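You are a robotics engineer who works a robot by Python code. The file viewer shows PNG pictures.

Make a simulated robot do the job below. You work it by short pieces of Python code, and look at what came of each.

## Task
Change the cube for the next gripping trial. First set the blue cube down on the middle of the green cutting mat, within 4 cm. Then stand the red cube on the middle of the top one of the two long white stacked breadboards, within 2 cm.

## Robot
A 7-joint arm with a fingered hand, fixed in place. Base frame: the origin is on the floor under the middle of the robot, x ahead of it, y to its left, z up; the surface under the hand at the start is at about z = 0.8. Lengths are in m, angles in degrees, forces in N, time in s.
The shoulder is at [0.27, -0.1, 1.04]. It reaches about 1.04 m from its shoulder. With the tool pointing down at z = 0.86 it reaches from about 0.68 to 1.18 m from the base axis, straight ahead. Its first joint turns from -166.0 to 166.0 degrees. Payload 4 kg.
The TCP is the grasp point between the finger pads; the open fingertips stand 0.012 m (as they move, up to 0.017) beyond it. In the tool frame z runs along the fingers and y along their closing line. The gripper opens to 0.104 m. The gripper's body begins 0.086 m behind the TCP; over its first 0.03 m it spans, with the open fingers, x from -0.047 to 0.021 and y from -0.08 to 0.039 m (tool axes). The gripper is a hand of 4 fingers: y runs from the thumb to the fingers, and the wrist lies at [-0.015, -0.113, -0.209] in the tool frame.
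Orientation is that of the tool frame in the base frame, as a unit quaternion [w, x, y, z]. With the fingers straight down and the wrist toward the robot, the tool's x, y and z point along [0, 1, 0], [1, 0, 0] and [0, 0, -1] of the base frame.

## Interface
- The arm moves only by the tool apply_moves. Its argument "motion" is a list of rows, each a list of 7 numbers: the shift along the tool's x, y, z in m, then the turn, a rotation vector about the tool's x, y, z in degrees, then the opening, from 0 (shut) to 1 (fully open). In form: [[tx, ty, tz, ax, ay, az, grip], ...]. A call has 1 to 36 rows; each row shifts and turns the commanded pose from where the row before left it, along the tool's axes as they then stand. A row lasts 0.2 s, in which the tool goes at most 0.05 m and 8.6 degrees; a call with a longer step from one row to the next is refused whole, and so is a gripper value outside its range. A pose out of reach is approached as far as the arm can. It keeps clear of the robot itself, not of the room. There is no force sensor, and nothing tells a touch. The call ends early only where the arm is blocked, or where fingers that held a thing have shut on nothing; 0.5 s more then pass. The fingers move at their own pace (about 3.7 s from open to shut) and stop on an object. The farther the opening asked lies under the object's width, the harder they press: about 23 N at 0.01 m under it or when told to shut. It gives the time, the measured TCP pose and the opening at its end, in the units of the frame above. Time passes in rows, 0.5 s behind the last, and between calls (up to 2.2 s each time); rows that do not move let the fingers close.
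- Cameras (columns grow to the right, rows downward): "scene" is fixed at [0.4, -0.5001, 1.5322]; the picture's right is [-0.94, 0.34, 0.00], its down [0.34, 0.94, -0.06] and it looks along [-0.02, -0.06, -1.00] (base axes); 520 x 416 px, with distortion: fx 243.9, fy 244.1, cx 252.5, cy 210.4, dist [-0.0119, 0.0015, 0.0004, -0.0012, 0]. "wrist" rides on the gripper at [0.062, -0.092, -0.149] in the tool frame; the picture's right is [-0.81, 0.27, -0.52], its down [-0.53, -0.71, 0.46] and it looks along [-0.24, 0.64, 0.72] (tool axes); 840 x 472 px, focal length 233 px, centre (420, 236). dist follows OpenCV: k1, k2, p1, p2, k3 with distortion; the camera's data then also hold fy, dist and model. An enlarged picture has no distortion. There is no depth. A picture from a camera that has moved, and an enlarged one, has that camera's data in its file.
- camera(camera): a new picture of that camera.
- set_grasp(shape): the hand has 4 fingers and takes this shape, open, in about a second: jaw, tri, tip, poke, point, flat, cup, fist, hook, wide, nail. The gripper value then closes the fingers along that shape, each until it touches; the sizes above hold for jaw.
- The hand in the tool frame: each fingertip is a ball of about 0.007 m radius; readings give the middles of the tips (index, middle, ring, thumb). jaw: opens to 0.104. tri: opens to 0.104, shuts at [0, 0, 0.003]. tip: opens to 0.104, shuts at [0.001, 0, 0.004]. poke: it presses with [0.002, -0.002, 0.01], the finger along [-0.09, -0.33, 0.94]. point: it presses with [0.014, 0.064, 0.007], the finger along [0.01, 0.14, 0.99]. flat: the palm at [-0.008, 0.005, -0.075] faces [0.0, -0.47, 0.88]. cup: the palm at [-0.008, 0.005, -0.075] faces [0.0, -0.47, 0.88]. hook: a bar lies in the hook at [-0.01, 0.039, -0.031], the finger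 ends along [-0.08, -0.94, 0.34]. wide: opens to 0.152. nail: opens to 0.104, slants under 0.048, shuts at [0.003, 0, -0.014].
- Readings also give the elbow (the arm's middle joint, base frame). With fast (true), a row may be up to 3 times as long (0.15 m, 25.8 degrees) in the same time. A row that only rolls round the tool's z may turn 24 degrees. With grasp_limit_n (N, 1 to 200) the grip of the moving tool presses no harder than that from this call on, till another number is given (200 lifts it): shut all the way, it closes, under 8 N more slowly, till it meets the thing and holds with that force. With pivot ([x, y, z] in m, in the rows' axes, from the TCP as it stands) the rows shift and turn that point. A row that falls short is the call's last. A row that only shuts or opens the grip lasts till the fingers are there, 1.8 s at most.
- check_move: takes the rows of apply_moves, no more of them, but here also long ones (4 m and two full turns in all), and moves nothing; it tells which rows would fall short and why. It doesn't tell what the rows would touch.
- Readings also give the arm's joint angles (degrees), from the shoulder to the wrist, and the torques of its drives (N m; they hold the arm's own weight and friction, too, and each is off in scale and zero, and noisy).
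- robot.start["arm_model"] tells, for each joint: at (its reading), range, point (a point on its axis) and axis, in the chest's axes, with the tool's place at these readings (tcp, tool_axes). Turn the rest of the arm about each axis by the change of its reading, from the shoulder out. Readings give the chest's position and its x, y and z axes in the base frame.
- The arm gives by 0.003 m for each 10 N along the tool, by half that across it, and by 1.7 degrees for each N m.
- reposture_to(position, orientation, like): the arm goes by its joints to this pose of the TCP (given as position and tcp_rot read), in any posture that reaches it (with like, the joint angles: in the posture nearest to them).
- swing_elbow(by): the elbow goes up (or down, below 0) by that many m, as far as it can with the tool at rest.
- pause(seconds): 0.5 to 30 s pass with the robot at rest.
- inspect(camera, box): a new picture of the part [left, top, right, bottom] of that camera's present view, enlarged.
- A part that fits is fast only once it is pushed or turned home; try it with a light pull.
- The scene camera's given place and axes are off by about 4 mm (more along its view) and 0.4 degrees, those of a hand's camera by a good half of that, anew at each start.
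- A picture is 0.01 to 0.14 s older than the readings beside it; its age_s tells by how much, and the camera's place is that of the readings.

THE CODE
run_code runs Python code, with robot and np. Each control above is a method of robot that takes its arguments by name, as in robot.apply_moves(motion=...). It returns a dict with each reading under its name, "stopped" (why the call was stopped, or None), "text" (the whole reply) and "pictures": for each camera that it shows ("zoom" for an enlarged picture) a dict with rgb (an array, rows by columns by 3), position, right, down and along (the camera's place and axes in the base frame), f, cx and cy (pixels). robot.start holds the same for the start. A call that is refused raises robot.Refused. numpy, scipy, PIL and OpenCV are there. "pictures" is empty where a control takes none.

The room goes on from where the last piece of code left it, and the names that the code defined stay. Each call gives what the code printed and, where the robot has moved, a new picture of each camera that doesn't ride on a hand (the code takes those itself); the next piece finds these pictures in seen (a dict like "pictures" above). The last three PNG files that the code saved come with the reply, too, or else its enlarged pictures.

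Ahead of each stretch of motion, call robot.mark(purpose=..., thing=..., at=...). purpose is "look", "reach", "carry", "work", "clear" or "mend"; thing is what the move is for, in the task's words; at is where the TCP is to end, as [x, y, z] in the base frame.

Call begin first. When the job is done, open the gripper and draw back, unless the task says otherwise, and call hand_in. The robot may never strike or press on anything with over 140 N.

Request:
begin()

```text
The code runs in /workdir/runs/start0.
time: 0.0
position: [0.2019, -0.5618, 1.0645]
tcp_rot: [-0.001, 0.707, 0.708, 0.001]
width: 0.1039
shape: jaw
fingertips: [[0.0068, 0.0581, 0.0034], [-0.0117, 0.0597, 0.0035], [-0.0283, 0.0593, 0.0], [-0.0005, -0.0588, 0.0014]]
joint angles: [112.1, 17.4, 1.3, 103.2, 34.9, 77.0, -124.3]
joint torques: [1.38, -18.47, -1.09, -9.46, 0.3, 0.67, 0.04]
elbow: [0.2107, -0.252, 1.4343]
chest position: [0.27, -0.0025, 1.0395]
chest axes: [[1.0, -0.0004, -0.0011], [0.0004, 1.0, 0.0018], [0.0011, -0.0018, 1.0]]
at 0 s; pictures: scene
```

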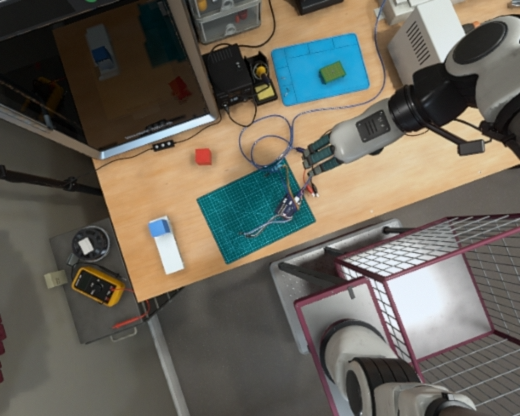

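```python
import json
print({k:v for k,v in robot.start.items() if k not in('pictures',)})
p=robot.start['pictures']['scene']
print({k:v for k,v in p.items() if k!='rgb'})
from PIL import Image
def save(pic,name,scale=1):
    im=Image.fromarray(pic['rgb'].astype(np.uint8))
    if scale!=1: im=im.resize((int(im.width*scale),int(im.height*scale)),Image.LANCZOS)
    im.save(name)
z1=robot.inspect(camera='scene',box=[120,120,360,312])['pictures']['zoom']
print({k:v for k,v in z1.items() if k!='rgb'},z1['rgb'].shape)
save(z1,'z1.png')
w=robot.camera(camera='wrist')['pictures']['wrist']
print({k:v for k,v in w.items() if k!='rgb'})
save(w,'w.png')
```

```text
{'stopped': None, 'text': 'time: 0.0\nposition: [0.2019, -0.5618, 1.0645]\ntcp_rot: [-0.001, 0.707, 0.708, 0.001]\nwidth: 0.1039\nshape: jaw\nfingertips: [[0.0068, 0.0581, 0.0034], [-0.0117, 0.0597, 0.0035], [-0.0283, 0.0593, 0.0], [-0.0005, -0.0588, 0.0014]]\njoint angles: [112.1, 17.4, 1.3, 103.2, 34.9, 77.0, -124.3]\njoint torques: [1.38, -18.47, -1.09, -9.46, 0.3, 0.67, 0.04]\nelbow: [0.2107, -0.252, 1.4343]\nchest position: [0.27, -0.0025, 1.0395]\nchest axes: [[1.0, -0.0004, -0.0011], [0.0004, 1.0, 0.0018], [0.0011, -0.0018, 1.0]]', 'time': 0.0, 'position': [0.2019, -0.5618, 1.0645], 'tcp_rot': [-0.001, 0.707, 0.708, 0.001], 'width': 0.1039, 'shape': 'jaw', 'fingertips': [[0.0068, 0.0581, 0.0034], [-0.0117, 0.0597, 0.0035], [-0.0283, 0.0593, 0.0], [-0.0005, -0.0588, 0.0014]], 'joint angles': [112.1, 17.4, 1.3, 103.2, 34.9, 77.0, -124.3], 'joint torques': [1.38, -18.47, -1.09, -9.46, 0.3, 0.67, 0.04], 'elbow': [0.2107, -0.252, 1.4343], 'chest position': [0.27, -0.0025, 1.0395], 'chest axes': [[1.0, -0.0004, -0.0011], [0.0004, 1.0, 0.0018], [0.0011, -0.0018, 1.0]], 'arm_model': {'at': [112.1, 17.39, 1.29, 103.24, 34.89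, 76.99, -124.3], 'range': [[-164.0, 164.0], [-84.0, 118.0], [-147.0, 147.0], [2.0, 147.0], [-164.0, 164.0], [-115.0, 115.0], [-172.0, 172.0]], 'point': [[-0.001, -0.0983, -0.1428], [-0.0011, -0.0981, 0.0012], [-0.0156, -0.1331, 0.1226], [-0.0628, -0.2505, 0.394], [-0.1067, -0.3664, 0.3674], [-0.1841, -0.5726, 0.2374], [-0.1419, -0.5727, 0.1815]], 'axis': [[0.0011, -0.0018, -1.0], [0.9265, -0.3762, 0.0017], [-0.1135, -0.2751, 0.9547], [0.9344, -0.3562, 0.0084], [-0.3027, -0.8062, -0.5083], [0.659, -0.5624, 0.4995], [0.6027, -0.0025, -0.7979]], 'slides': [False, False, False, False, False, False, False], 'tcp': [-0.0704, -0.5582, 0.0283], 'tool_axes': [[0.0004, 1.0, -0.0028], [1.0, -0.0004, 0.0012], [0.0012, -0.0028, -1.0]]}}
{'position': array([ 0.4   , -0.5001,  1.5322]), 'right': array([-0.941 ,  0.3384,  0.    ]), 'down': array([ 0.3378,  0.9393, -0.0605]), 'along': array([-0.0205, -0.0569, -0.9982]), 'f': 243.9, 'cx': 252.5, 'cy': 210.4, 'fy': 244.1, 'dist': array([-0.0119,  0.0015,  0.0004, -0.0012,  0.    ]), 'model': 'radial', 'age_s': 0.082}
{'position': array([ 0.4   , -0.5001,  1.5322]), 'right': array([-0.941 ,  0.3384,  0.    ]), 'down': array([ 0.3378,  0.9393, -0.0605]), 'along': array([-0.0205, -0.0569, -0.9982]), 'f': 526.1, 'cx': 286.5, 'cy': 196.6, 'age_s': 0.082} (417, 520, 3)
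{'position': array([ 0.1107, -0.501 ,  1.2133]), 'right': array([ 0.2753, -0.8108,  0.5165]), 'down': array([-0.7143, -0.5321, -0.4546]), 'along': array([ 0.6434, -0.2438, -0.7257]), 'f': 233.1, 'cx': 420.0, 'cy': 236.0, 'age_s': 0.073}
at 0 s; pictures: z1.png, w.png
```

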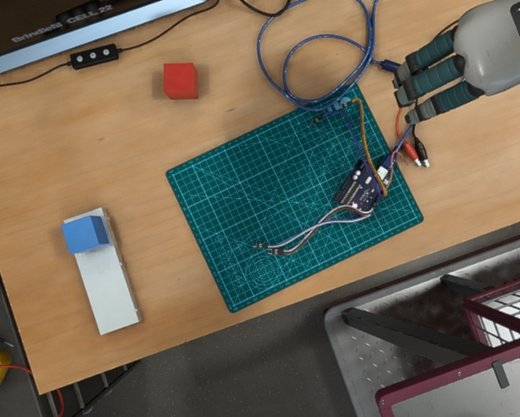

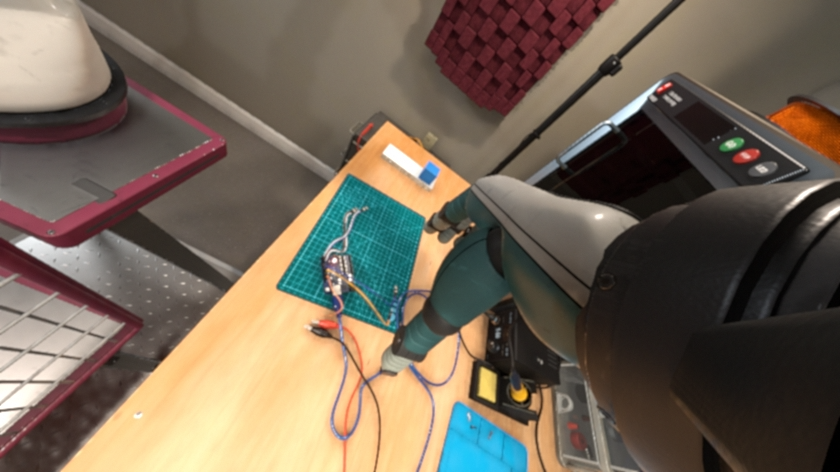

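```python
def zoom(cam,box,name,scale=2):
    z=robot.inspect(camera=cam,box=box)['pictures']['zoom']
    save(z,name,scale); print(name,z['rgb'].shape,z['f'],z['cx'],z['cy'])
    return z
zb=zoom('scene',[120,205,210,280],'zb.png')
zr=zoom('scene',[175,134,232,180],'zr.png')
zm=zoom('scene',[185,150,335,270],'zm.png')
```

```text
zb.png (417, 520, 3) 1354.2 746.4 30.2
zr.png (417, 520, 3) 2205.2 703.0 691.8
zm.png (417, 520, 3) 843.2 233.5 210.0
at 0 s; pictures: zb.png, zr.png, zm.png
```

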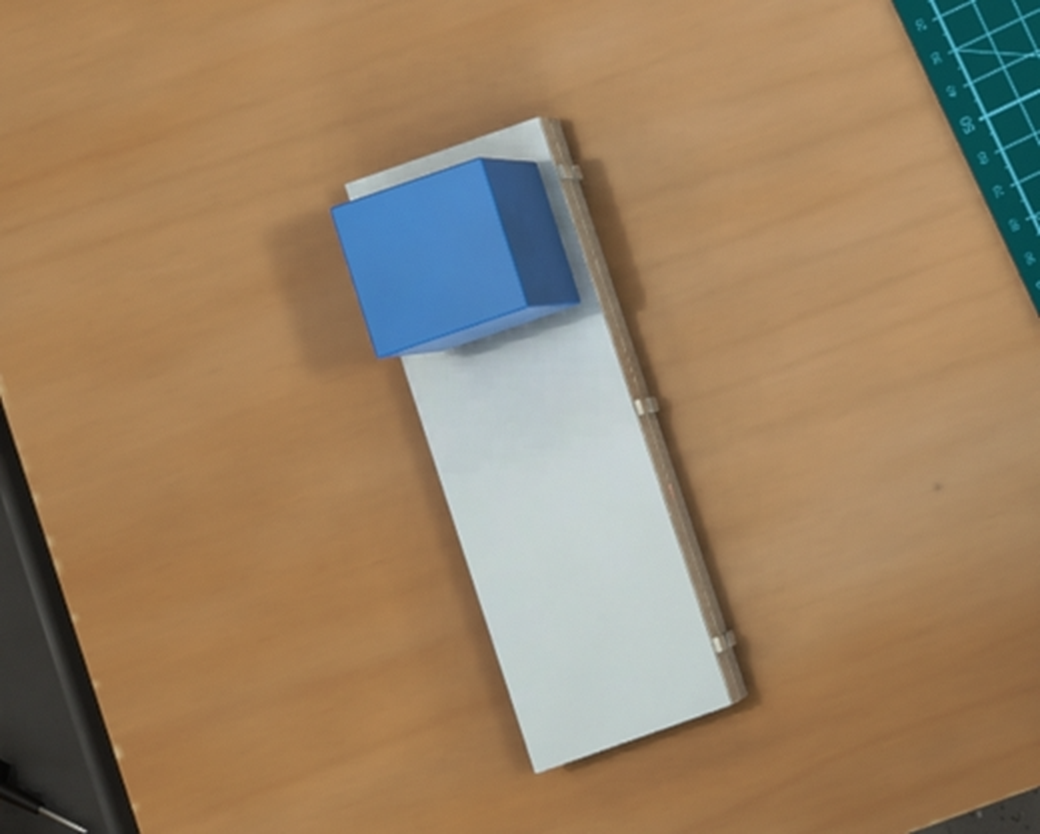

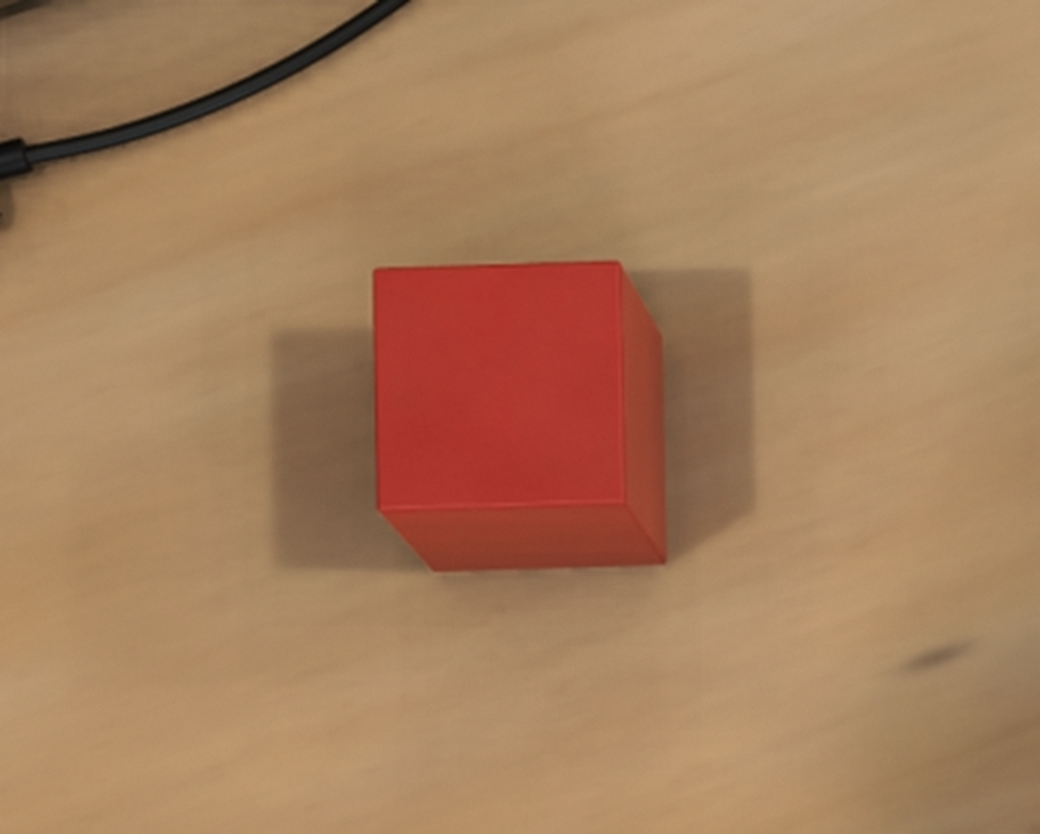

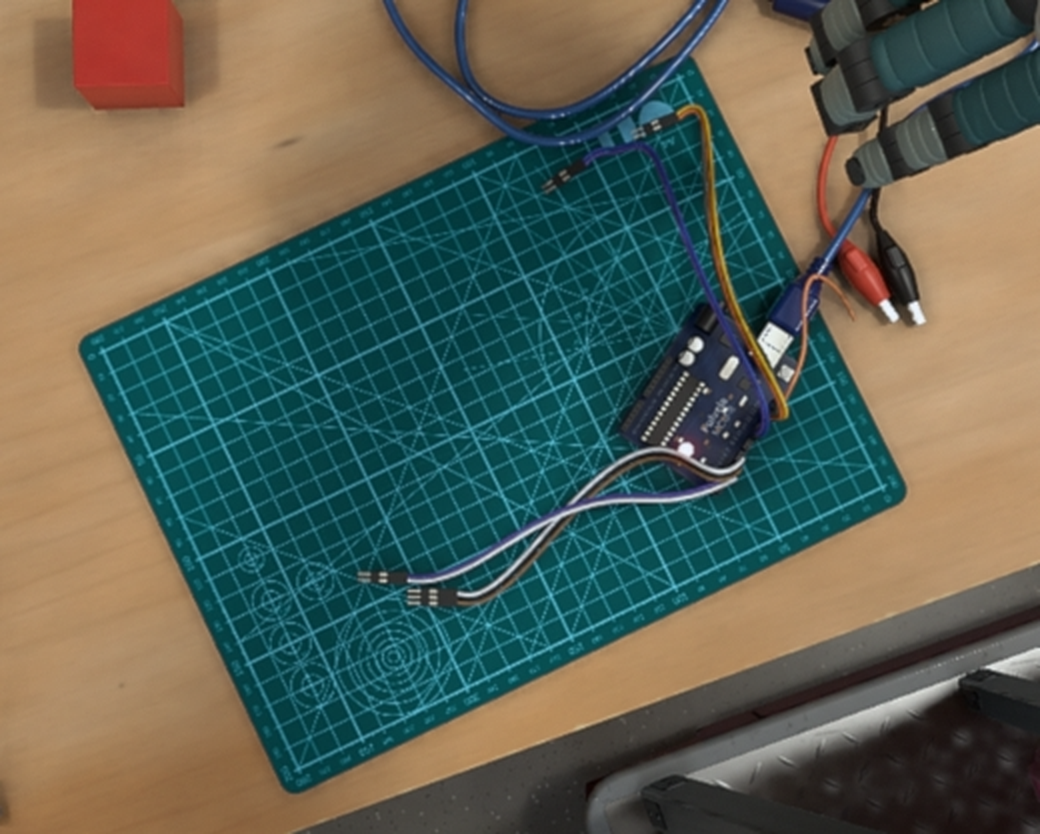

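```python
wb=zoom('wrist',[350,125,480,205],'wb.png',1.5)
wm=zoom('wrist',[240,165,480,345],'wm.png',1.5)
```

```text
wb.png (472, 840, 3) 1375.1 449.5 654.9
wm.png (472, 840, 3) 611.2 577.3 186.2
at 0 s; pictures: wb.png, wm.png
```

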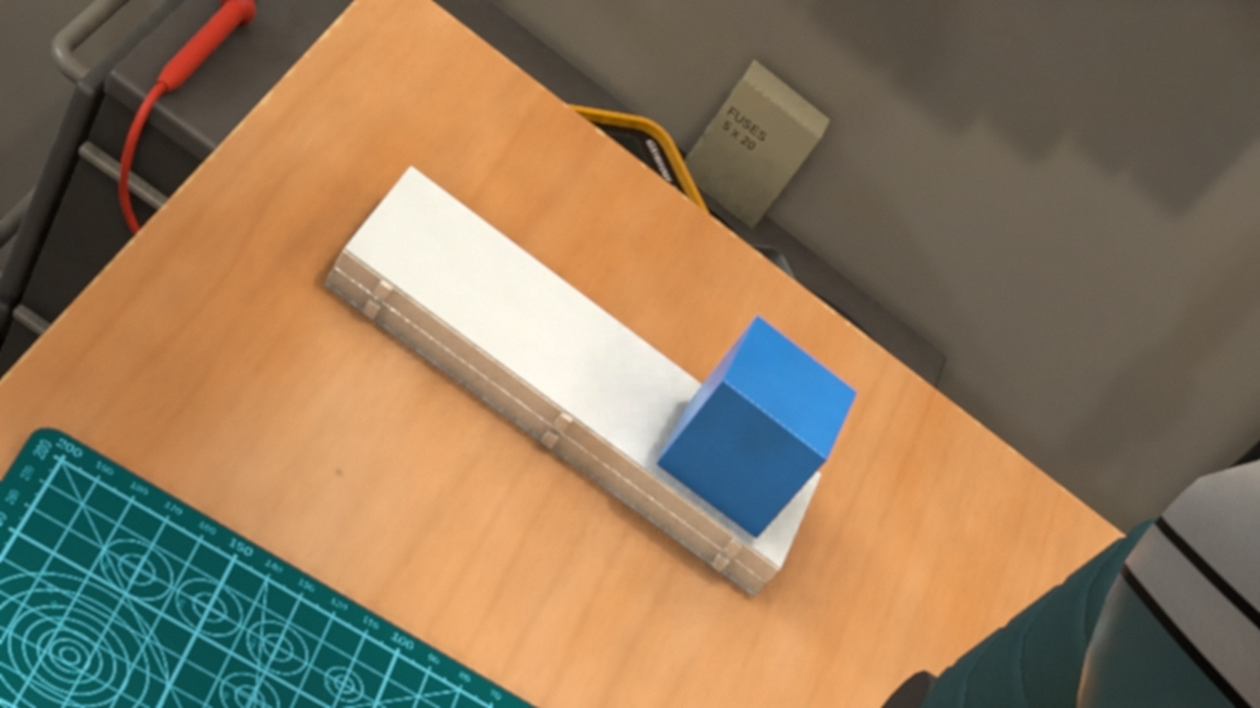

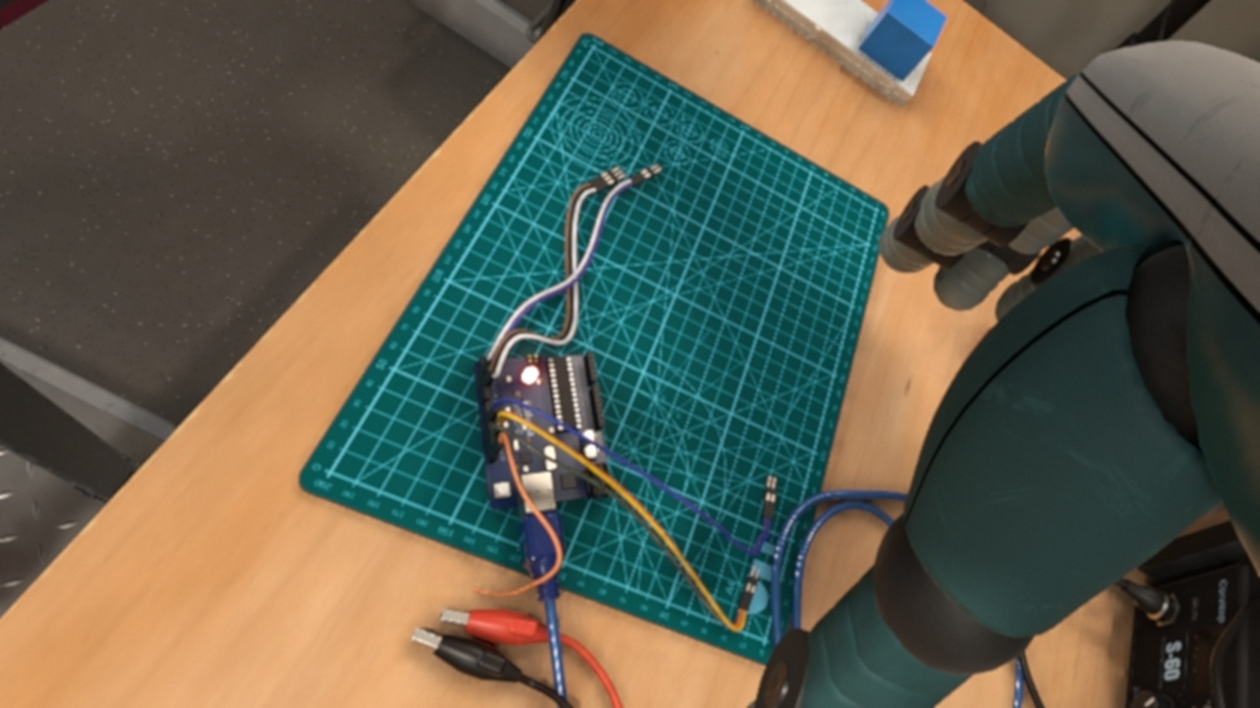

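```python
np.set_printoptions(precision=4,suppress=True)
def ray(p,u,v,s=1):
    u=(u+.5)/s-.5; v=(v+.5)/s-.5
    d=np.array(p['along'])+np.array(p['right'])*(u-p['cx'])/p['f']+np.array(p['down'])*(v-p['cy'])/p.get('fy',p['f'])
    return np.array(p['position']),d/np.linalg.norm(d)
def onz(r,z):
    o,d=r; return o+d*(z-o[2])/d[2]
def tri(*rs):
    A=sum(np.eye(3)-np.outer(d,d) for o,d in rs); b=sum((np.eye(3)-np.outer(d,d))@o for o,d in rs)
    x=np.linalg.solve(A,b)
    return x,[round(float(np.linalg.norm(np.cross(x-o,d))),4) for o,d in rs]
def proj(p,X,s=1):
    d=np.array(X)-p['position']; z=d@p['along']
    return np.array([(p['cx']+p['f']*(d@p['right'])/z+.5)*s-.5,(p['cy']+p['f']*(d@p['down'])/z+.5)*s-.5])
prs={'cubeTL':((332,209),(857,393)),'cubeTR':((479,158),(825,457)),'cubeBR':((526,307),(724,382)),'cubeBL':((379,358),(758,317)),
'cube botBR':((580,301),(657,463)),'cube botTR':((535,163),(756,537)),
'bbTL':((345,185),(821,474)),'bbTR':((541,117),(779,568)),'bbBR':((732,704),(344,249)),'bbBL':((536,773),(411,166)),'bbBRbot':((747,696),(324,286)),'bbTRbot':((559,120),(752,596))}
for k,(a,b) in prs.items(): print(k,*tri(ray(zb,*a,2),ray(wb,*b,1.5)))
mp={'matBL':((287,797),(584,30)),'matTL':((77,340),(890,207)),'matBR':((910,497),(297,488)),'led':((686,449),(530,375))}
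for k,(a,b) in mp.items(): print(k,*tri(ray(zm,*a,2),ray(wm,*b,1.5)))
print(tri(ray(zb,937,487,2),ray(wb,339,471,1.5)))
print(tri(ray(zm,288,142,2),ray(wm,908,385,1.5)))
```

```text
cubeTL [ 0.6688 -0.6033  0.8612] [0.0023, 0.0023]
cubeTR [ 0.6305 -0.6023  0.8615] [0.0016, 0.0016]
cubeBR [ 0.6315 -0.5643  0.8606] [0.0024, 0.0024]
cubeBL [ 0.6696 -0.5648  0.8609] [0.0025, 0.0025]
cube botBR [ 0.6306 -0.5641  0.8235] [0.002, 0.002]
cube botTR [ 0.6303 -0.6023  0.8232] [0.0021, 0.0021]
bbTL [ 0.6791 -0.614   0.8224] [0.0023, 0.0023]
bbTR [ 0.6251 -0.6132  0.8227] [0.002, 0.002]
bbBR [ 0.6276 -0.4528  0.8216] [0.0025, 0.0025]
bbBL [ 0.6809 -0.4533  0.8219] [0.0026, 0.0026]
bbBRbot [ 0.6283 -0.4526  0.8057] [0.0028, 0.0028]
bbTRbot [ 0.6258 -0.6132  0.8071] [0.002, 0.002]
matBL [ 0.5115 -0.4188  0.8083] [0.0021, 0.0021]
matTL [ 0.5311 -0.632   0.8112] [0.0014, 0.0014]
matBR [ 0.2189 -0.4495  0.8116] [0.0031, 0.0031]
led [ 0.3024 -0.4999  0.8191] [0.0018, 0.0018]
(array([ 0.5625, -0.487 ,  0.8074]), [0.0023, 0.0023])
(array([ 0.4171, -0.6824,  0.8105]), [0.0011, 0.0011])
at 0 s; pictures: none, as the robot has not moved
```

```python
zp=zoom('scene',[80,20,290,188],'zp.png')
wp=zoom('wrist',[480,40,840,242],'wp.png',1.5)
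zh=zoom('scene',[285,125,360,185],'zh.png')
for z in (0.795,0.805):
    print('z',z)
    g=[onz(ray(zm,*q,2),z) for q in [(100,347),(298,771),(887,488),(681,77)]]
    print([np.linalg.norm(g[i]-g[i-1]) for i in range(4)],np.mean(g,0))
    t=[onz(ray(zr,*q,2),z+.039) for q in [(374,269),(620,261),(626,503),(379,511)]]
    print(np.array(t),[np.linalg.norm(t[i]-t[i-1]) for i in range(4)],np.mean(t,0))
    print([onz(ray(zr,*q,2),z) for q in [(662,335),(667,564),(433,571)]])
```

```text
zp.png (417, 520, 3) 598.5 426.7 472.1
wp.png (472, 840, 3) 543.8 -140.0 457.7
zh.png (417, 520, 3) 1676.1 -223.4 590.8
z 0.795
[np.float64(0.28287150764282865), np.float64(0.20416723359706157), np.float64(0.2842428893358658), np.float64(0.20254296382306672)] [ 0.3744 -0.5393  0.795 ]
[[ 0.4813 -0.7655  0.834 ]
 [ 0.4435 -0.7533  0.834 ]
 [ 0.4556 -0.7157  0.834 ]
 [ 0.4933 -0.7278  0.834 ]] [np.float64(0.03954701279802591), np.float64(0.03962853835234215), np.float64(0.03955677101387694), np.float64(0.03965558862441876)] [ 0.4684 -0.7406  0.834 ]
[array([ 0.4435, -0.753 ,  0.795 ]), array([ 0.4556, -0.7154,  0.795 ]), array([ 0.4933, -0.7277,  0.795 ])]
z 0.805
[np.float64(0.27903440091951304), np.float64(0.20139773775336828), np.float64(0.28038718003939445), np.float64(0.19979550093886886)] [ 0.3747 -0.5388  0.805 ]
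[[ 0.4801 -0.7617  0.844 ]
 [ 0.4429 -0.7497  0.844 ]
 [ 0.4548 -0.7126  0.844 ]
 [ 0.492  -0.7246  0.844 ]] [np.float64(0.038980598979664056), np.float64(0.03906095688066729), np.float64(0.038990217433042214), np.float64(0.039087619724040366)] [ 0.4675 -0.7371  0.844 ]
[array([ 0.4429, -0.7495,  0.805 ]), array([ 0.4549, -0.7125,  0.805 ]), array([ 0.492 , -0.7246,  0.805 ])]
at 0 s; pictures: zp.png, wp.png, zh.png
```

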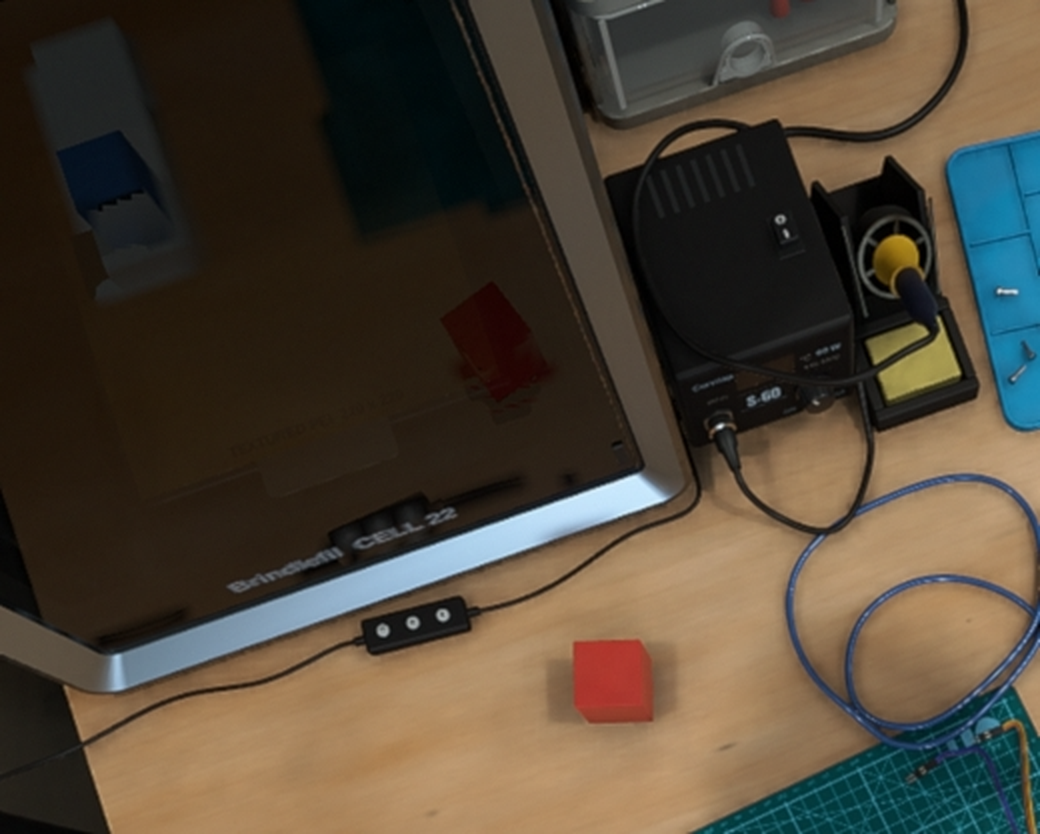

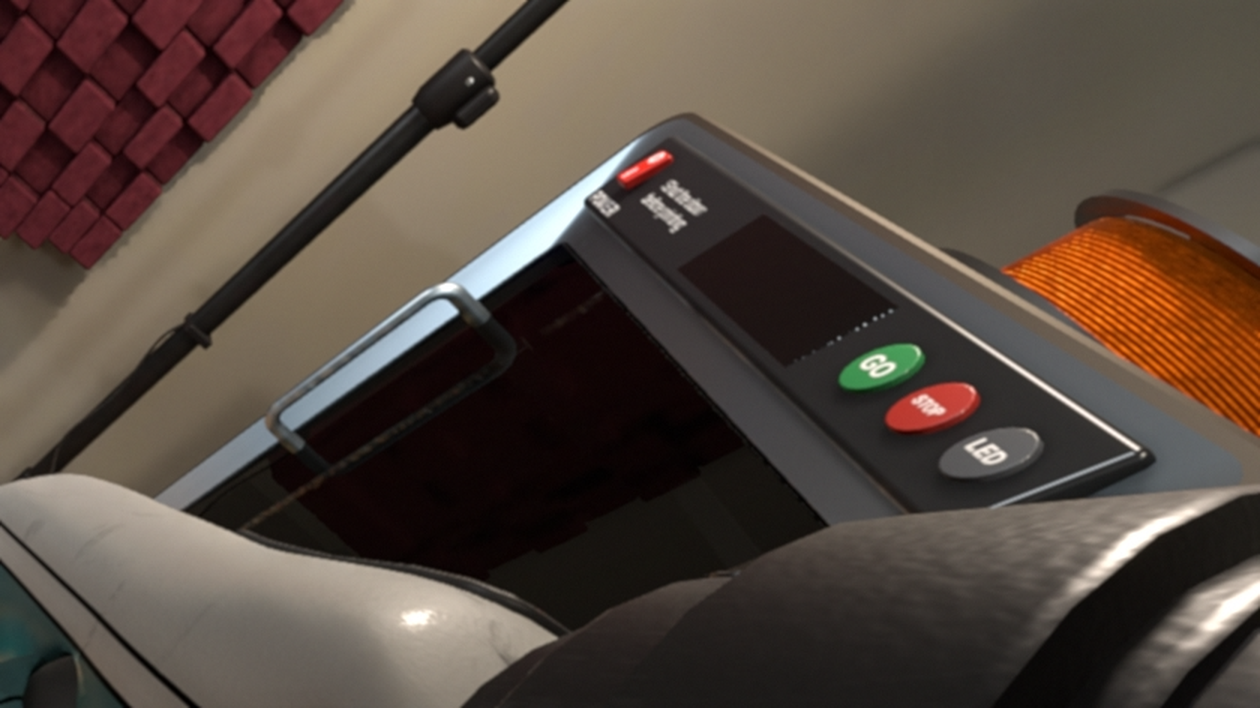

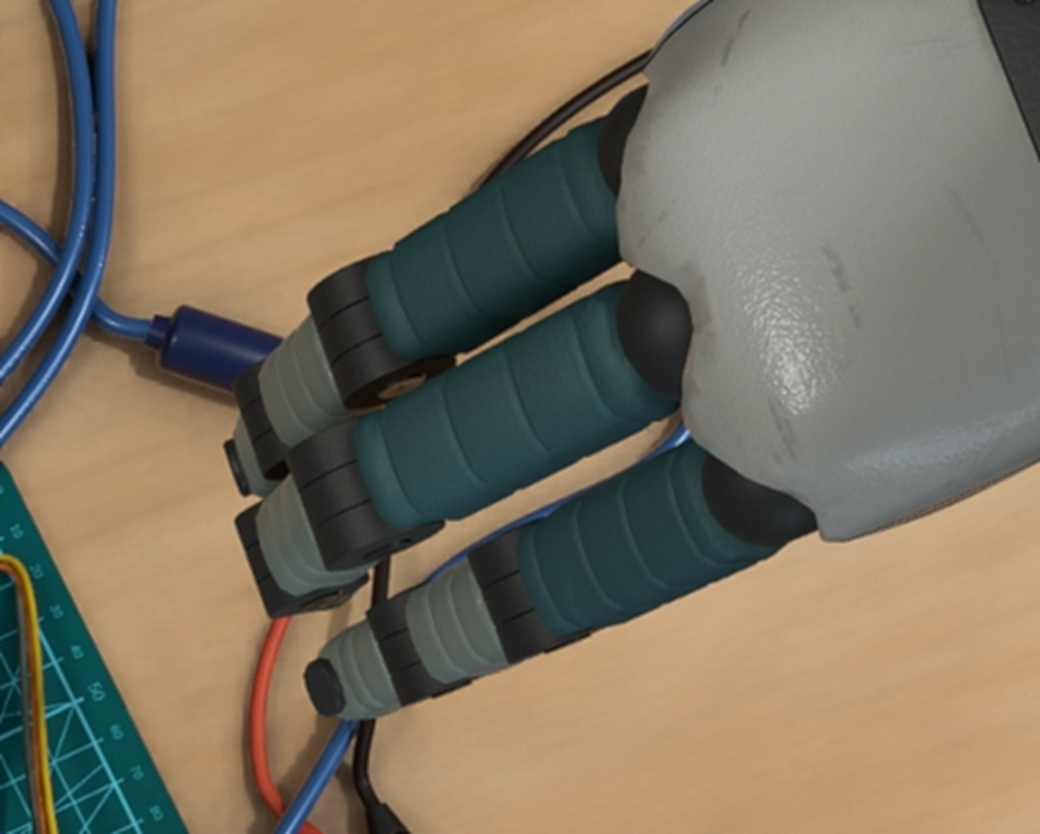

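```python
from scipy.spatial.transform import Rotation as Rot, Slerp
print('printer base',[onz(ray(zp,*q,2),0.81) for q in [(120,691),(668,500),(693,470)]])
print('remote',[onz(ray(zp,*q,2),0.81) for q in [(365,640),(470,612)]])
print('index tip proj',proj(zh,np.array([0.2019+0.0581,-0.5618+0.0068,1.0645-0.0034]),2))
for q in [(450,285),(272,420),(512,355),(325,470),(690,115),(1150,455)]:
    o,d=ray(wp,*q,1.5); print(q,[o+d*(y-o[1])/d[1] for y in (-0.85,-0.81)])
def q2R(q): return Rot.from_quat([q[1],q[2],q[3],q[0]])
def Rdown(yaw): return Rot.from_euler('z',yaw,degrees=True)*Rot.from_matrix(np.array([[0,1,0],[1,0,0],[0,0,-1.]]).T)
cur={'p':np.array(robot.start['position']),'R':q2R(robot.start['tcp_rot']),'g':1.0}
def rows_from(poses,st=None):
    st=st or cur
    p,R=st['p'],st['R']; rows=[]
    for (p2,R2,g) in poses:
        rows.append([*map(float,R.inv().apply(np.array(p2)-p)),*map(float,(R.inv()*R2).as_rotvec(degrees=True)),float(g)])
        p,R=np.array(p2),R2
    return rows
plan=[([0.65,-0.583,0.95],Rdown(-1),1),([0.65,-0.583,0.84],Rdown(-1),1),([0.65,-0.583,0.92],Rdown(-1),1),([0.375,-0.539,0.9],Rdown(0),1),([0.375,-0.539,0.825],Rdown(0),1),([0.375,-0.539,0.92],Rdown(0),1),([0.467,-0.737,0.92],Rdown(-18),1),([0.467,-0.737,0.825],Rdown(-18),1),([0.467,-0.737,0.92],Rdown(-18),1),([0.653,-0.533,0.9],Rdown(-1),1),([0.653,-0.533,0.84],Rdown(-1),1)]
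print(robot.check_move(motion=rows_from(plan))['text'])
```

```text
printer base [array([ 0.7554, -0.8398,  0.81  ]), array([ 0.4001, -0.8394,  0.81  ]), array([ 0.3793, -0.8521,  0.81  ])]
remote [array([ 0.6042, -0.8192,  0.81  ]), array([ 0.5379, -0.814 ,  0.81  ])]
index tip proj [350.2238 686.8638]
(450, 285) [array([ 0.7775, -0.85  ,  1.1673]), array([ 0.701 , -0.81  ,  1.1726])]
(272, 420) [array([ 0.7721, -0.85  ,  1.0403]), array([ 0.6963, -0.81  ,  1.0601])]
(512, 355) [array([ 0.6625, -0.85  ,  1.174 ]), array([ 0.5993, -0.81  ,  1.1785])]
(325, 470) [array([ 0.6688, -0.85  ,  1.0667]), array([ 0.6048, -0.81  ,  1.0835])]
(690, 115) [array([ 0.7711, -0.85  ,  1.2875]), array([ 0.6954, -0.81  ,  1.279 ])]
(1150, 455) [array([ 0.4261, -0.85  ,  1.2772]), array([ 0.39  , -0.81  ,  1.2699])]
every row is in reach
fingertips at the last pose, as now bent (base frame): [[0.71, -0.529, 0.838], [0.711, -0.546, 0.837], [0.711, -0.563, 0.841], [0.593, -0.533, 0.839]]
at 0 s; pictures: scene
```

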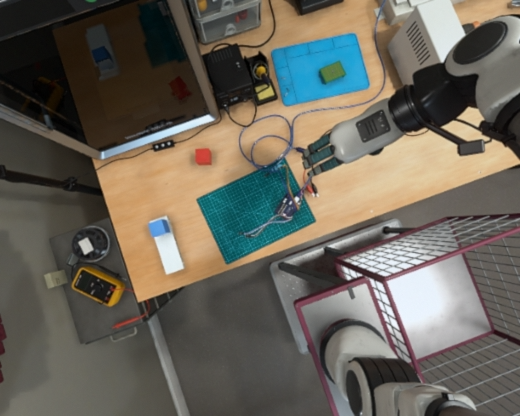

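```python
from math import comb
def bez(ctrl,R1,g1,vmax=0.04,n=None,st=None):
    st=st or cur
    P=np.array([st['p']]+[np.array(c,float) for c in ctrl]); k=len(P)-1
    t=np.linspace(0,1,400); C=sum(comb(k,i)*((1-t)**(k-i)*t**i)[:,None]*P[i] for i in range(k+1))
    s=np.r_[0,np.cumsum(np.linalg.norm(np.diff(C,axis=0),axis=1))]
    n=n or max(3,int(np.ceil(1.5*s[-1]/vmax)))
    u=np.arange(1,n+1)/n; e=3*u**2-2*u**3
    sl=Slerp([0,1],Rot.concatenate([st['R'],R1]))
    return [(np.array([np.interp(a*s[-1],s,C[:,j]) for j in range(3)]),sl(min(a,1)),st['g']+(g1-st['g'])*a) for a in e]
def go(poses,**kw):
    r=robot.apply_moves(motion=rows_from(poses),**kw)
    cur.update(p=np.array(poses[-1][0]),R=poses[-1][1],g=poses[-1][2])
    print(r['text']); print('stopped',r['stopped'],'aim',cur['p'],'err',np.array(r['position'])-cur['p'],(cur['R'].inv()*q2R(r['tcp_rot'])).as_rotvec(degrees=True))
    return r
robot.mark(purpose='reach',thing='blue cube',at=[0.65,-0.581,0.843])
r=robot.set_grasp(shape='tri'); print(r['text'])
r=go(bez([[0.55,-0.578,1.04],[0.65,-0.581,1.0],[0.65,-0.581,0.915]],Rdown(-1.2),0.7))
w1=robot.camera(camera='wrist')['pictures']['wrist']; save(w1,'w1.png',1.5)
```

```text
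time: 0.9
position: [0.2028, -0.5615, 1.0628]
tcp_rot: [-0.001, 0.707, 0.708, 0.001]
width: 0.1019
shape: tri
fingertips: [[0.0089, 0.0574, 0.0032], [-0.009, 0.0587, 0.0042], [-0.0255, -0.0068, -0.0499], [-0.0005, -0.0588, 0.0014]]
joint angles: [112.0, 17.4, 1.3, 103.3, 34.9, 76.9, -124.2]
joint torques: [1.26, -18.33, -1.02, -9.88, 0.34, 0.66, 0.03]
elbow: [0.2107, -0.252, 1.4343]
chest position: [0.27, -0.0024, 1.0395]
chest axes: [[1.0, 0.0, -0.0011], [0.0, 1.0, 0.0018], [0.0011, -0.0018, 1.0]]
time: 6.0
position: [0.6492, -0.5823, 0.9169]
tcp_rot: [0.001, 0.715, 0.699, -0.001]
width: 0.0732
shape: tri
fingertips: [[0.0092, 0.0446, 0.0037], [-0.0093, 0.0444, 0.0041], [-0.0253, -0.007, -0.0554], [0.0006, -0.0449, 0.0024]]
joint angles: [75.2, 34.7, 18.1, 102.5, 43.5, 31.9, -95.6]
joint torques: [1.77, -23.78, 1.16, -8.54, 0.15, 0.24, 0.12]
elbow: [0.3494, -0.3579, 1.3675]
joints allow a turn about the tool's z of: [250.0, -150.0]
chest position: [0.2705, -0.0027, 1.0394]
chest axes: [[1.0, 0.0, -0.0015], [0.0, 1.0, 0.0021], [0.0015, -0.0021, 1.0]]
stopped None aim [ 0.65  -0.581  0.915] err [-0.0008 -0.0013  0.0019] [-0.0017 -0.1621  0.0966]
at 6 s; pictures: scene, w1.png
```

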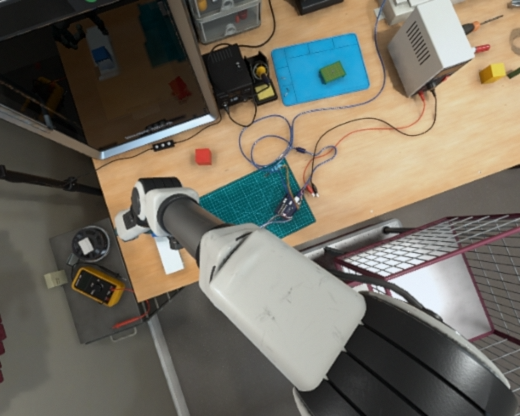

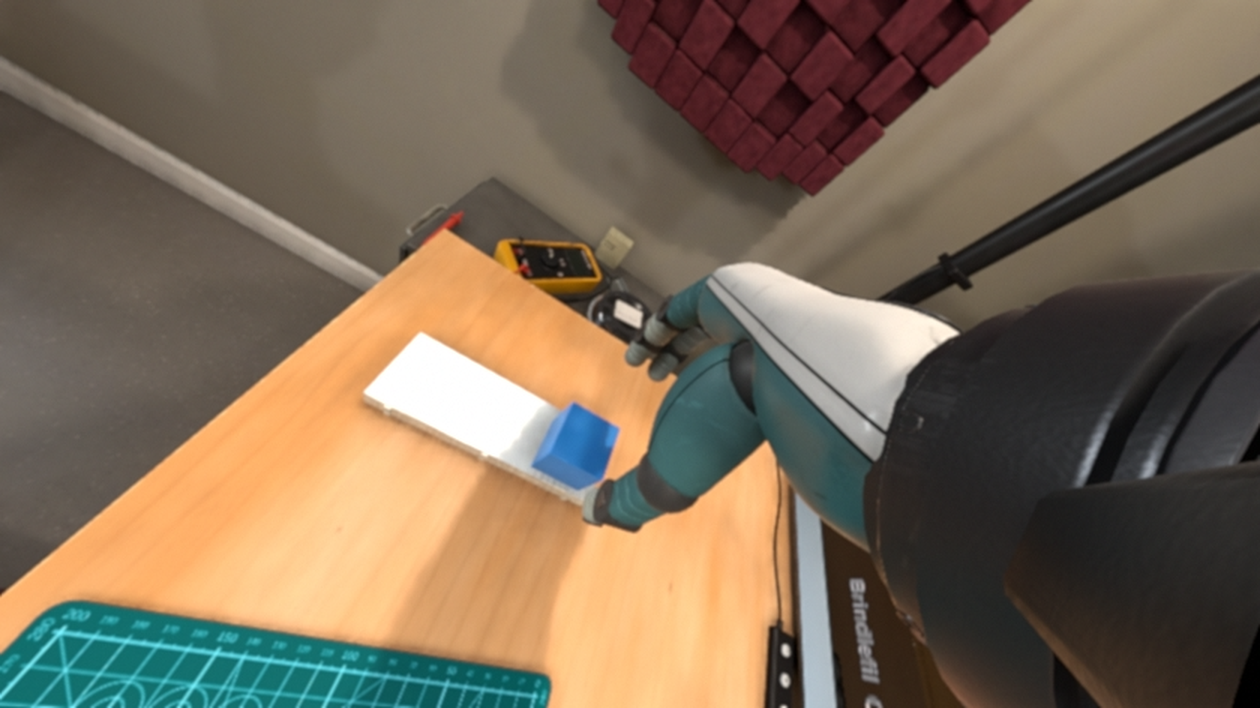

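```python
w1z=zoom('wrist',[215,212,460,360],'w1z.png',1.5)
print({k:v for k,v in w1z.items() if k!='rgb'})
```

```text
w1z.png (472, 840, 3) 743.3 683.1 76.5
{'position': array([ 0.5587, -0.5181,  1.0655]), 'right': array([ 0.2544, -0.8164,  0.5185]), 'down': array([-0.7274, -0.5148, -0.4537]), 'along': array([ 0.6374, -0.2618, -0.7248]), 'f': 743.3, 'cx': 683.1, 'cy': 76.5, 'age_s': 0.08}
at 6 s; pictures: w1z.png
```

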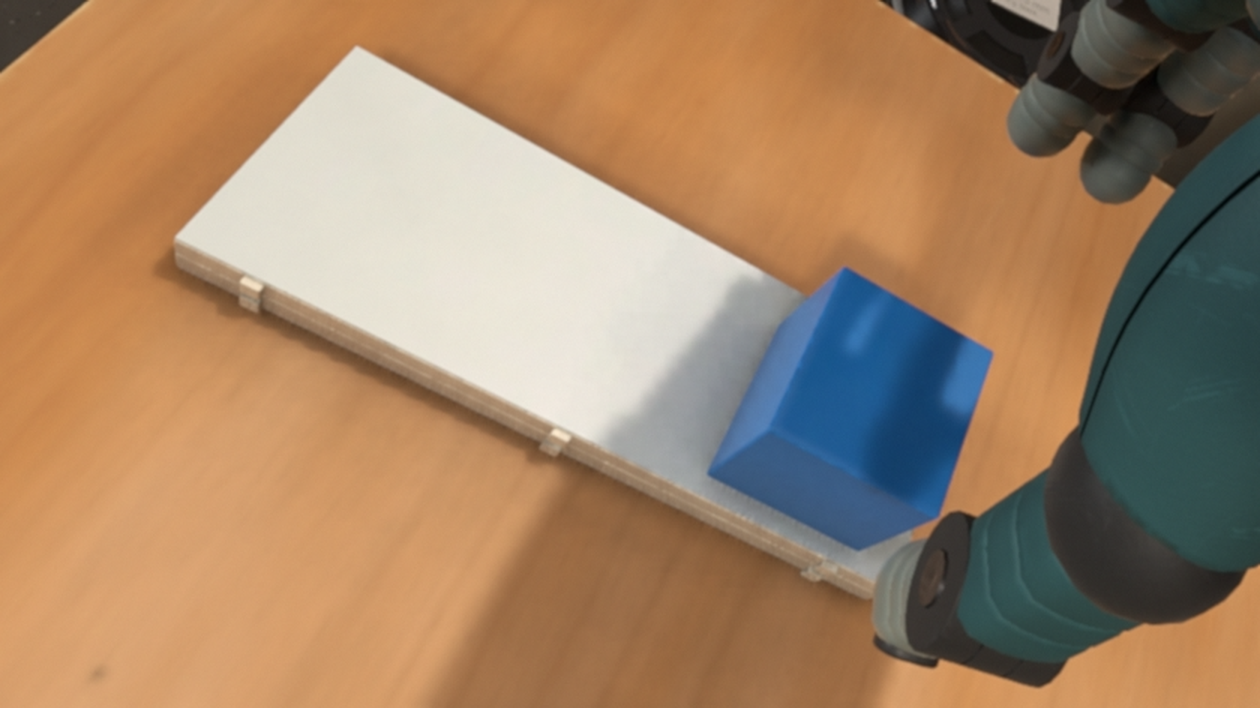

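```python
from scipy.optimize import least_squares
obs={}
for k,(a,b) in prs.items(): obs[k]=[('s',zb,a,2),('w',wb,b,1.5)]
for k,(a,b) in mp.items(): obs[k]=[('s',zm,a,2),('w',wm,b,1.5)]
obs['spot']=[('s',zb,(937,487),2),('w',wb,(339,471),1.5)]
obs['spot2']=[('s',zm,(288,142),2),('w',wm,(908,385),1.5)]
for k,q in {'cubeTL':(993,353),'cubeTR':(938,516),'cubeBR':(771,430),'cubeBL':(845,267),'cube botBR':(708,473),'cube botTR':(858,551),'bbBR':(175,237),'bbBL':(358,46),'bbBRbot':(177,266),'spot':(98,674)}.items():
    obs[k].append(('w',w1z,q,1.5))
    print(k,*tri(ray(*[obs[k][1][1]],*obs[k][1][2],1.5),ray(w1z,*q,1.5)))
Rm=q2R(r['tcp_rot']); pm=np.array(r['position'])
fixed=[(pm+Rm.apply(r['fingertips'][0]),('w',w1z,(1042,122),1.5),0.004),(pm+Rm.apply(r['fingertips'][1]),('w',w1z,(1114,170),1.5),0.004)]
def corr(p,e):
    M=np.array([p['right'],p['down'],p['along']]).T
    M2=M@Rot.from_rotvec(e[3:]).as_matrix()
    q=dict(p); q.update(position=p['position']+M@e[:3],right=M2[:,0],down=M2[:,1],along=M2[:,2]); return q
def BA():
    keys=list(obs); X0=[tri(*[ray(p,*q,s) for c,p,q,s in obs[k]])[0] for k in keys]
    def res(x):
        E={'s':x[:6],'w':x[6:12]}; X=x[12:].reshape(-1,3)
        out=list(x[:6]/np.r_[.003,.003,.006,[np.radians(.3)]*3])+list(x[6:12]/np.r_[.002,.002,.003,[np.radians(.2)]*3])
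        for k,P in zip(keys,X):
            for c,p,q,s in obs[k]:
                o,d=ray(corr(p,E[c]),*q,s); out+=list(np.cross(P-o,d)/0.0006)
        for P,(c,p,q,s),sg in fixed:
            o,d=ray(corr(p,E[c]),*q,s); out+=list(np.cross(P-o,d)/0.001)
        return np.array(out)
    S=least_squares(res,np.r_[np.zeros(12),np.ravel(X0)],loss='soft_l1',x_scale=0.001)
    print('cost',S.cost,S.x[:3],np.degrees(S.x[3:6]),S.x[6:9],np.degrees(S.x[9:12]))
    return {'s':S.x[:6],'w':S.x[6:12]},dict(zip(keys,S.x[12:].reshape(-1,3)))
E,X=BA()
for k in X: print(k,X[k])
print('cube',np.mean([X['cube'+k] for k in('TL','TR','BR','BL')],0),'bb',np.mean([X['bb'+k] for k in('TL','TR','BR','BL')],0))
```

```text
cubeTL [ 0.6787 -0.6068  0.8546] [0.0008, 0.0008]
cubeTR [ 0.6394 -0.6053  0.8553] [0.0004, 0.0004]
cubeBR [ 0.64   -0.567   0.8547] [0.0008, 0.0008]
cubeBL [ 0.6794 -0.5676  0.8544] [0.0009, 0.0009]
cube botBR [ 0.6399 -0.5666  0.8164] [0.0007, 0.0007]
cube botTR [ 0.6388 -0.6055  0.8165] [0.0007, 0.0007]
bbBR [ 0.6364 -0.4538  0.8152] [0.0008, 0.0008]
bbBL [ 0.69   -0.4546  0.8159] [0.0006, 0.0006]
bbBRbot [ 0.6363 -0.4539  0.7997] [0.0009, 0.0009]
spot [ 0.5704 -0.4884  0.8005] [0.0007, 0.0007]
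cost 6.023267265819387 [-0.0016 -0.0002  0.0003] [-0.0828 -0.3573 -0.03  ] [-0.0013 -0.0008 -0.0013] [ 0.1313 -0.1095 -0.0781]
cubeTL [ 0.6774 -0.6031  0.8565]
cubeTR [ 0.6387 -0.6022  0.8568]
cubeBR [ 0.6394 -0.5638  0.856 ]
cubeBL [ 0.6781 -0.5641  0.8562]
cube botBR [ 0.6392 -0.5635  0.8177]
cube botTR [ 0.6385 -0.6022  0.8177]
bbTL [ 0.6882 -0.614   0.817 ]
bbTR [ 0.6336 -0.6133  0.817 ]
bbBR [ 0.6358 -0.4508  0.8158]
bbBL [ 0.6896 -0.4513  0.8164]
bbBRbot [ 0.6362 -0.4506  0.8   ]
bbTRbot [ 0.6345 -0.6133  0.801 ]
matBL [ 0.5184 -0.4164  0.8016]
matTL [ 0.5389 -0.6327  0.8044]
matBR [ 0.2219 -0.4478  0.7994]
led [ 0.3072 -0.4992  0.8091]
spot [ 0.57   -0.4856  0.8012]
spot2 [ 0.4239 -0.6845  0.8023]
cube [ 0.6584 -0.5833  0.8564] bb [ 0.6618 -0.5324  0.8165]
at 6 s; pictures: none, as the robot has not moved
```

```python
G=[0.6588,-0.5838,0.839]
robot.mark(purpose='reach',thing='blue cube',at=G)
ps=bez([[G[0],G[1],0.90],[G[0],G[1],0.88],G],Rdown(-1.2),0.62,n=6)
ps+=[(ps[-1][0],ps[-1][1],0.0)]
r=go(ps,grasp_limit_n=12)
w2z=zoom('wrist',[300,200,500,330],'w2z.png',1.5)
```

```text
time: 9.5
position: [0.6578, -0.5836, 0.8408]
tcp_rot: [0.001, 0.715, 0.699, -0.001]
width: 0.0329
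shape: tri
fingertips: [[0.0085, 0.0231, 0.0035], [-0.0078, 0.0223, 0.0045], [-0.0254, -0.0075, -0.061], [-0.0003, -0.0274, 0.003]]
joint angles: [77.3, 43.4, 22.1, 102.7, 46.1, 24.1, -102.6]
joint torques: [1.5, -25.52, 2.18, -7.69, 0.03, 0.33, 0.13]
elbow: [0.3558, -0.4046, 1.321]
joints allow a turn about the tool's z of: [360.0, -160.0]
chest position: [0.2705, -0.0028, 1.0394]
chest axes: [[1.0, 0.0, -0.0015], [0.0, 1.0, 0.0022], [0.0015, -0.0022, 1.0]]
stopped None aim [ 0.6588 -0.5838  0.839 ] err [-0.001   0.0002  0.0018] [-0.0017 -0.1621  0.0966]
w2z.png (472, 840, 3) 846.2 492.6 130.7
at 10 s; pictures: scene, w2z.png
```

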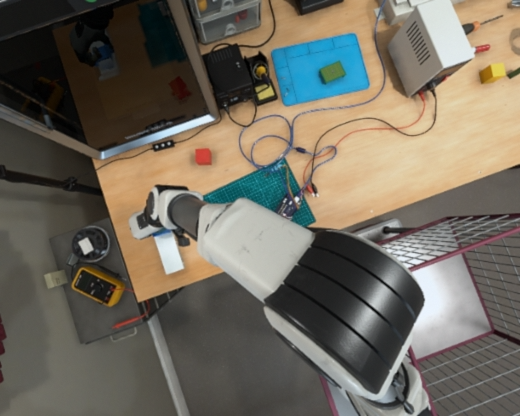

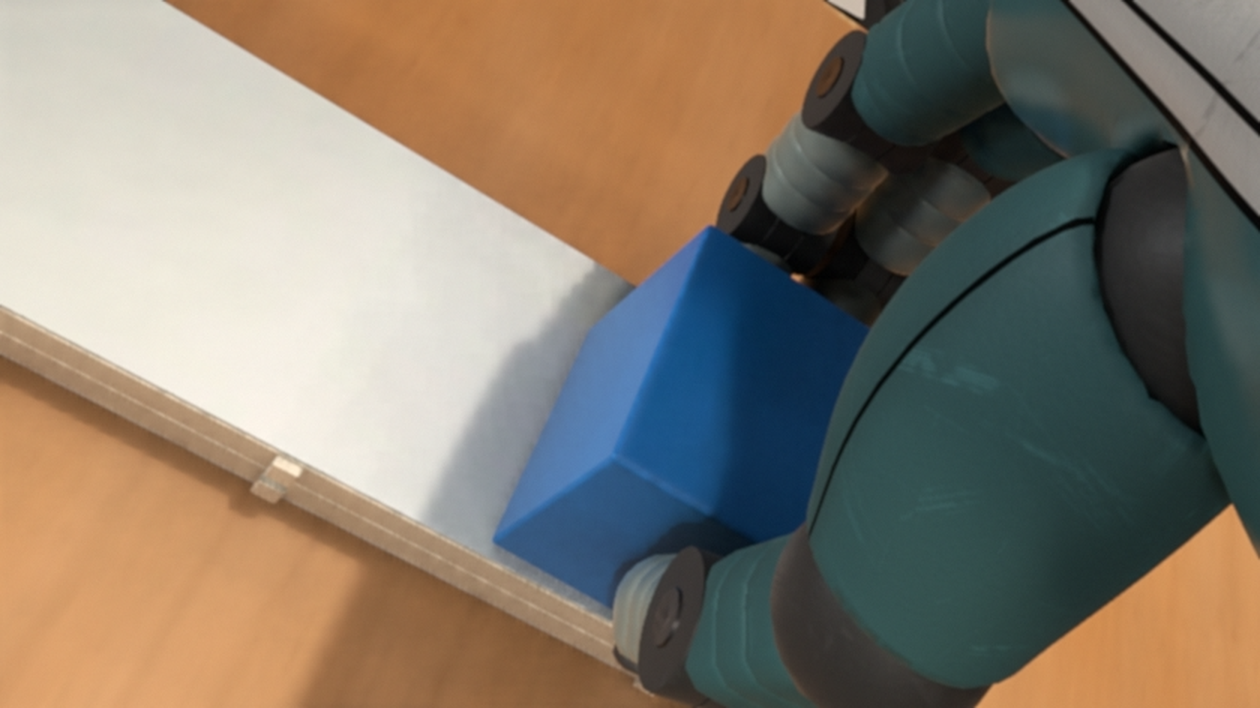

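```python
def S(p): return corr(p,E['s'])
def W(p): return corr(p,E['w'])
g=np.array([onz(ray(S(zm),*q,2),0.802) for q in [(77,340),(287,797),(910,497),(694,52)]]); matc=g.mean(0); print(g,matc)
print('board',[onz(ray(S(zm),*q,2),0.808) for q in [(620,430),(700,303)]])
print('wire',tri(ray(S(zm),640,452,2),ray(W(wm),572,335,1.5)),tri(ray(S(zm),575,505,2),ray(W(wm),573,280,1.5)))
t=np.array([onz(ray(S(zr),*q,2),0.8395) for q in [(374,269),(620,261),(626,503),(379,511)]]); redc=t.mean(0); print(t,redc,np.degrees(np.arctan2(*(t[0]+t[3]-t[1]-t[2])[[1,0]])))
print('held',onz(ray(W(w2z),710,226,1.5),0.856),onz(ray(W(w2z),616,457,1.5),0.856),onz(ray(W(w2z),493,541,1.5),0.817))
```

```text
[[ 0.5393 -0.6335  0.802 ]
 [ 0.5184 -0.4171  0.802 ]
 [ 0.2225 -0.4473  0.802 ]
 [ 0.2429 -0.6619  0.802 ]] [ 0.3808 -0.5399  0.802 ]
board [array([ 0.331 , -0.5166,  0.808 ]), array([ 0.2797, -0.5565,  0.808 ])]
wire (array([ 0.3277, -0.5048,  0.8237]), [0.0, 0.0]) (array([ 0.3604, -0.4921,  0.8125]), [0.0009, 0.0009])
[[ 0.4868 -0.7647  0.8395]
 [ 0.4493 -0.7526  0.8395]
 [ 0.4612 -0.7152  0.8395]
 [ 0.4987 -0.7273  0.8395]] [ 0.474  -0.74    0.8395] -17.94508054408695
held [ 0.6773 -0.5632  0.856 ] [ 0.6387 -0.5621  0.856 ] [ 0.6385 -0.562   0.817 ]
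at 10 s; pictures: none, as the robot has not moved
```

```python
T=[0.382,-0.5405,0.824]
robot.mark(purpose='carry',thing='blue cube',at=T)
p0=cur['p']
ps=bez([[p0[0],p0[1],0.89],[p0[0],p0[1],0.93],[T[0],T[1],0.94],[T[0],T[1],0.89],[T[0],T[1],T[2]+0.003]],Rdown(2),0.0,vmax=0.035)
ps+=[(np.array(T),ps[-1][1],0.0)]
r=go(ps)
w3z=zoom('wrist',[250,180,530,350],'w3z.png',1.5)
```

```text
time: 11.7
position: [0.5125, -0.5624, 0.9158]
tcp_rot: [0.002, 0.707, 0.707, -0.001]
width: 0.0095
shape: tri
fingertips: [[0.0094, 0.0122, 0.0041], [-0.0094, 0.0107, 0.0039], [-0.0252, -0.0081, -0.0549], [0.0002, -0.0138, 0.0025]]
joint angles: [93.2, 28.6, 22.7, 115.3, 46.1, 35.7, -111.9]
joint torques: [0.88, -19.67, 1.05, -7.58, 0.05, 0.53, 0.0]
elbow: [0.2749, -0.336, 1.3939]
joints allow a turn about the tool's z of: [40.0, -160.0]
chest position: [0.2704, -0.0026, 1.0394]
chest axes: [[1.0, 0.0002, -0.0014], [-0.0002, 1.0, 0.002], [0.0014, -0.002, 1.0]]
stopped in row 9: the held thing left the tool; the commanded pose is now the measured one
stopped stopped in row 9: the held thing left the tool; the commanded pose is now the measured one aim [ 0.382  -0.5405  0.824 ] err [ 0.1305 -0.0219  0.0918] [-0.0768 -0.2445  2.    ]
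w3z.png (472, 840, 3) 647.1 503.3 155.5
at 12 s; pictures: scene, w3z.png
```

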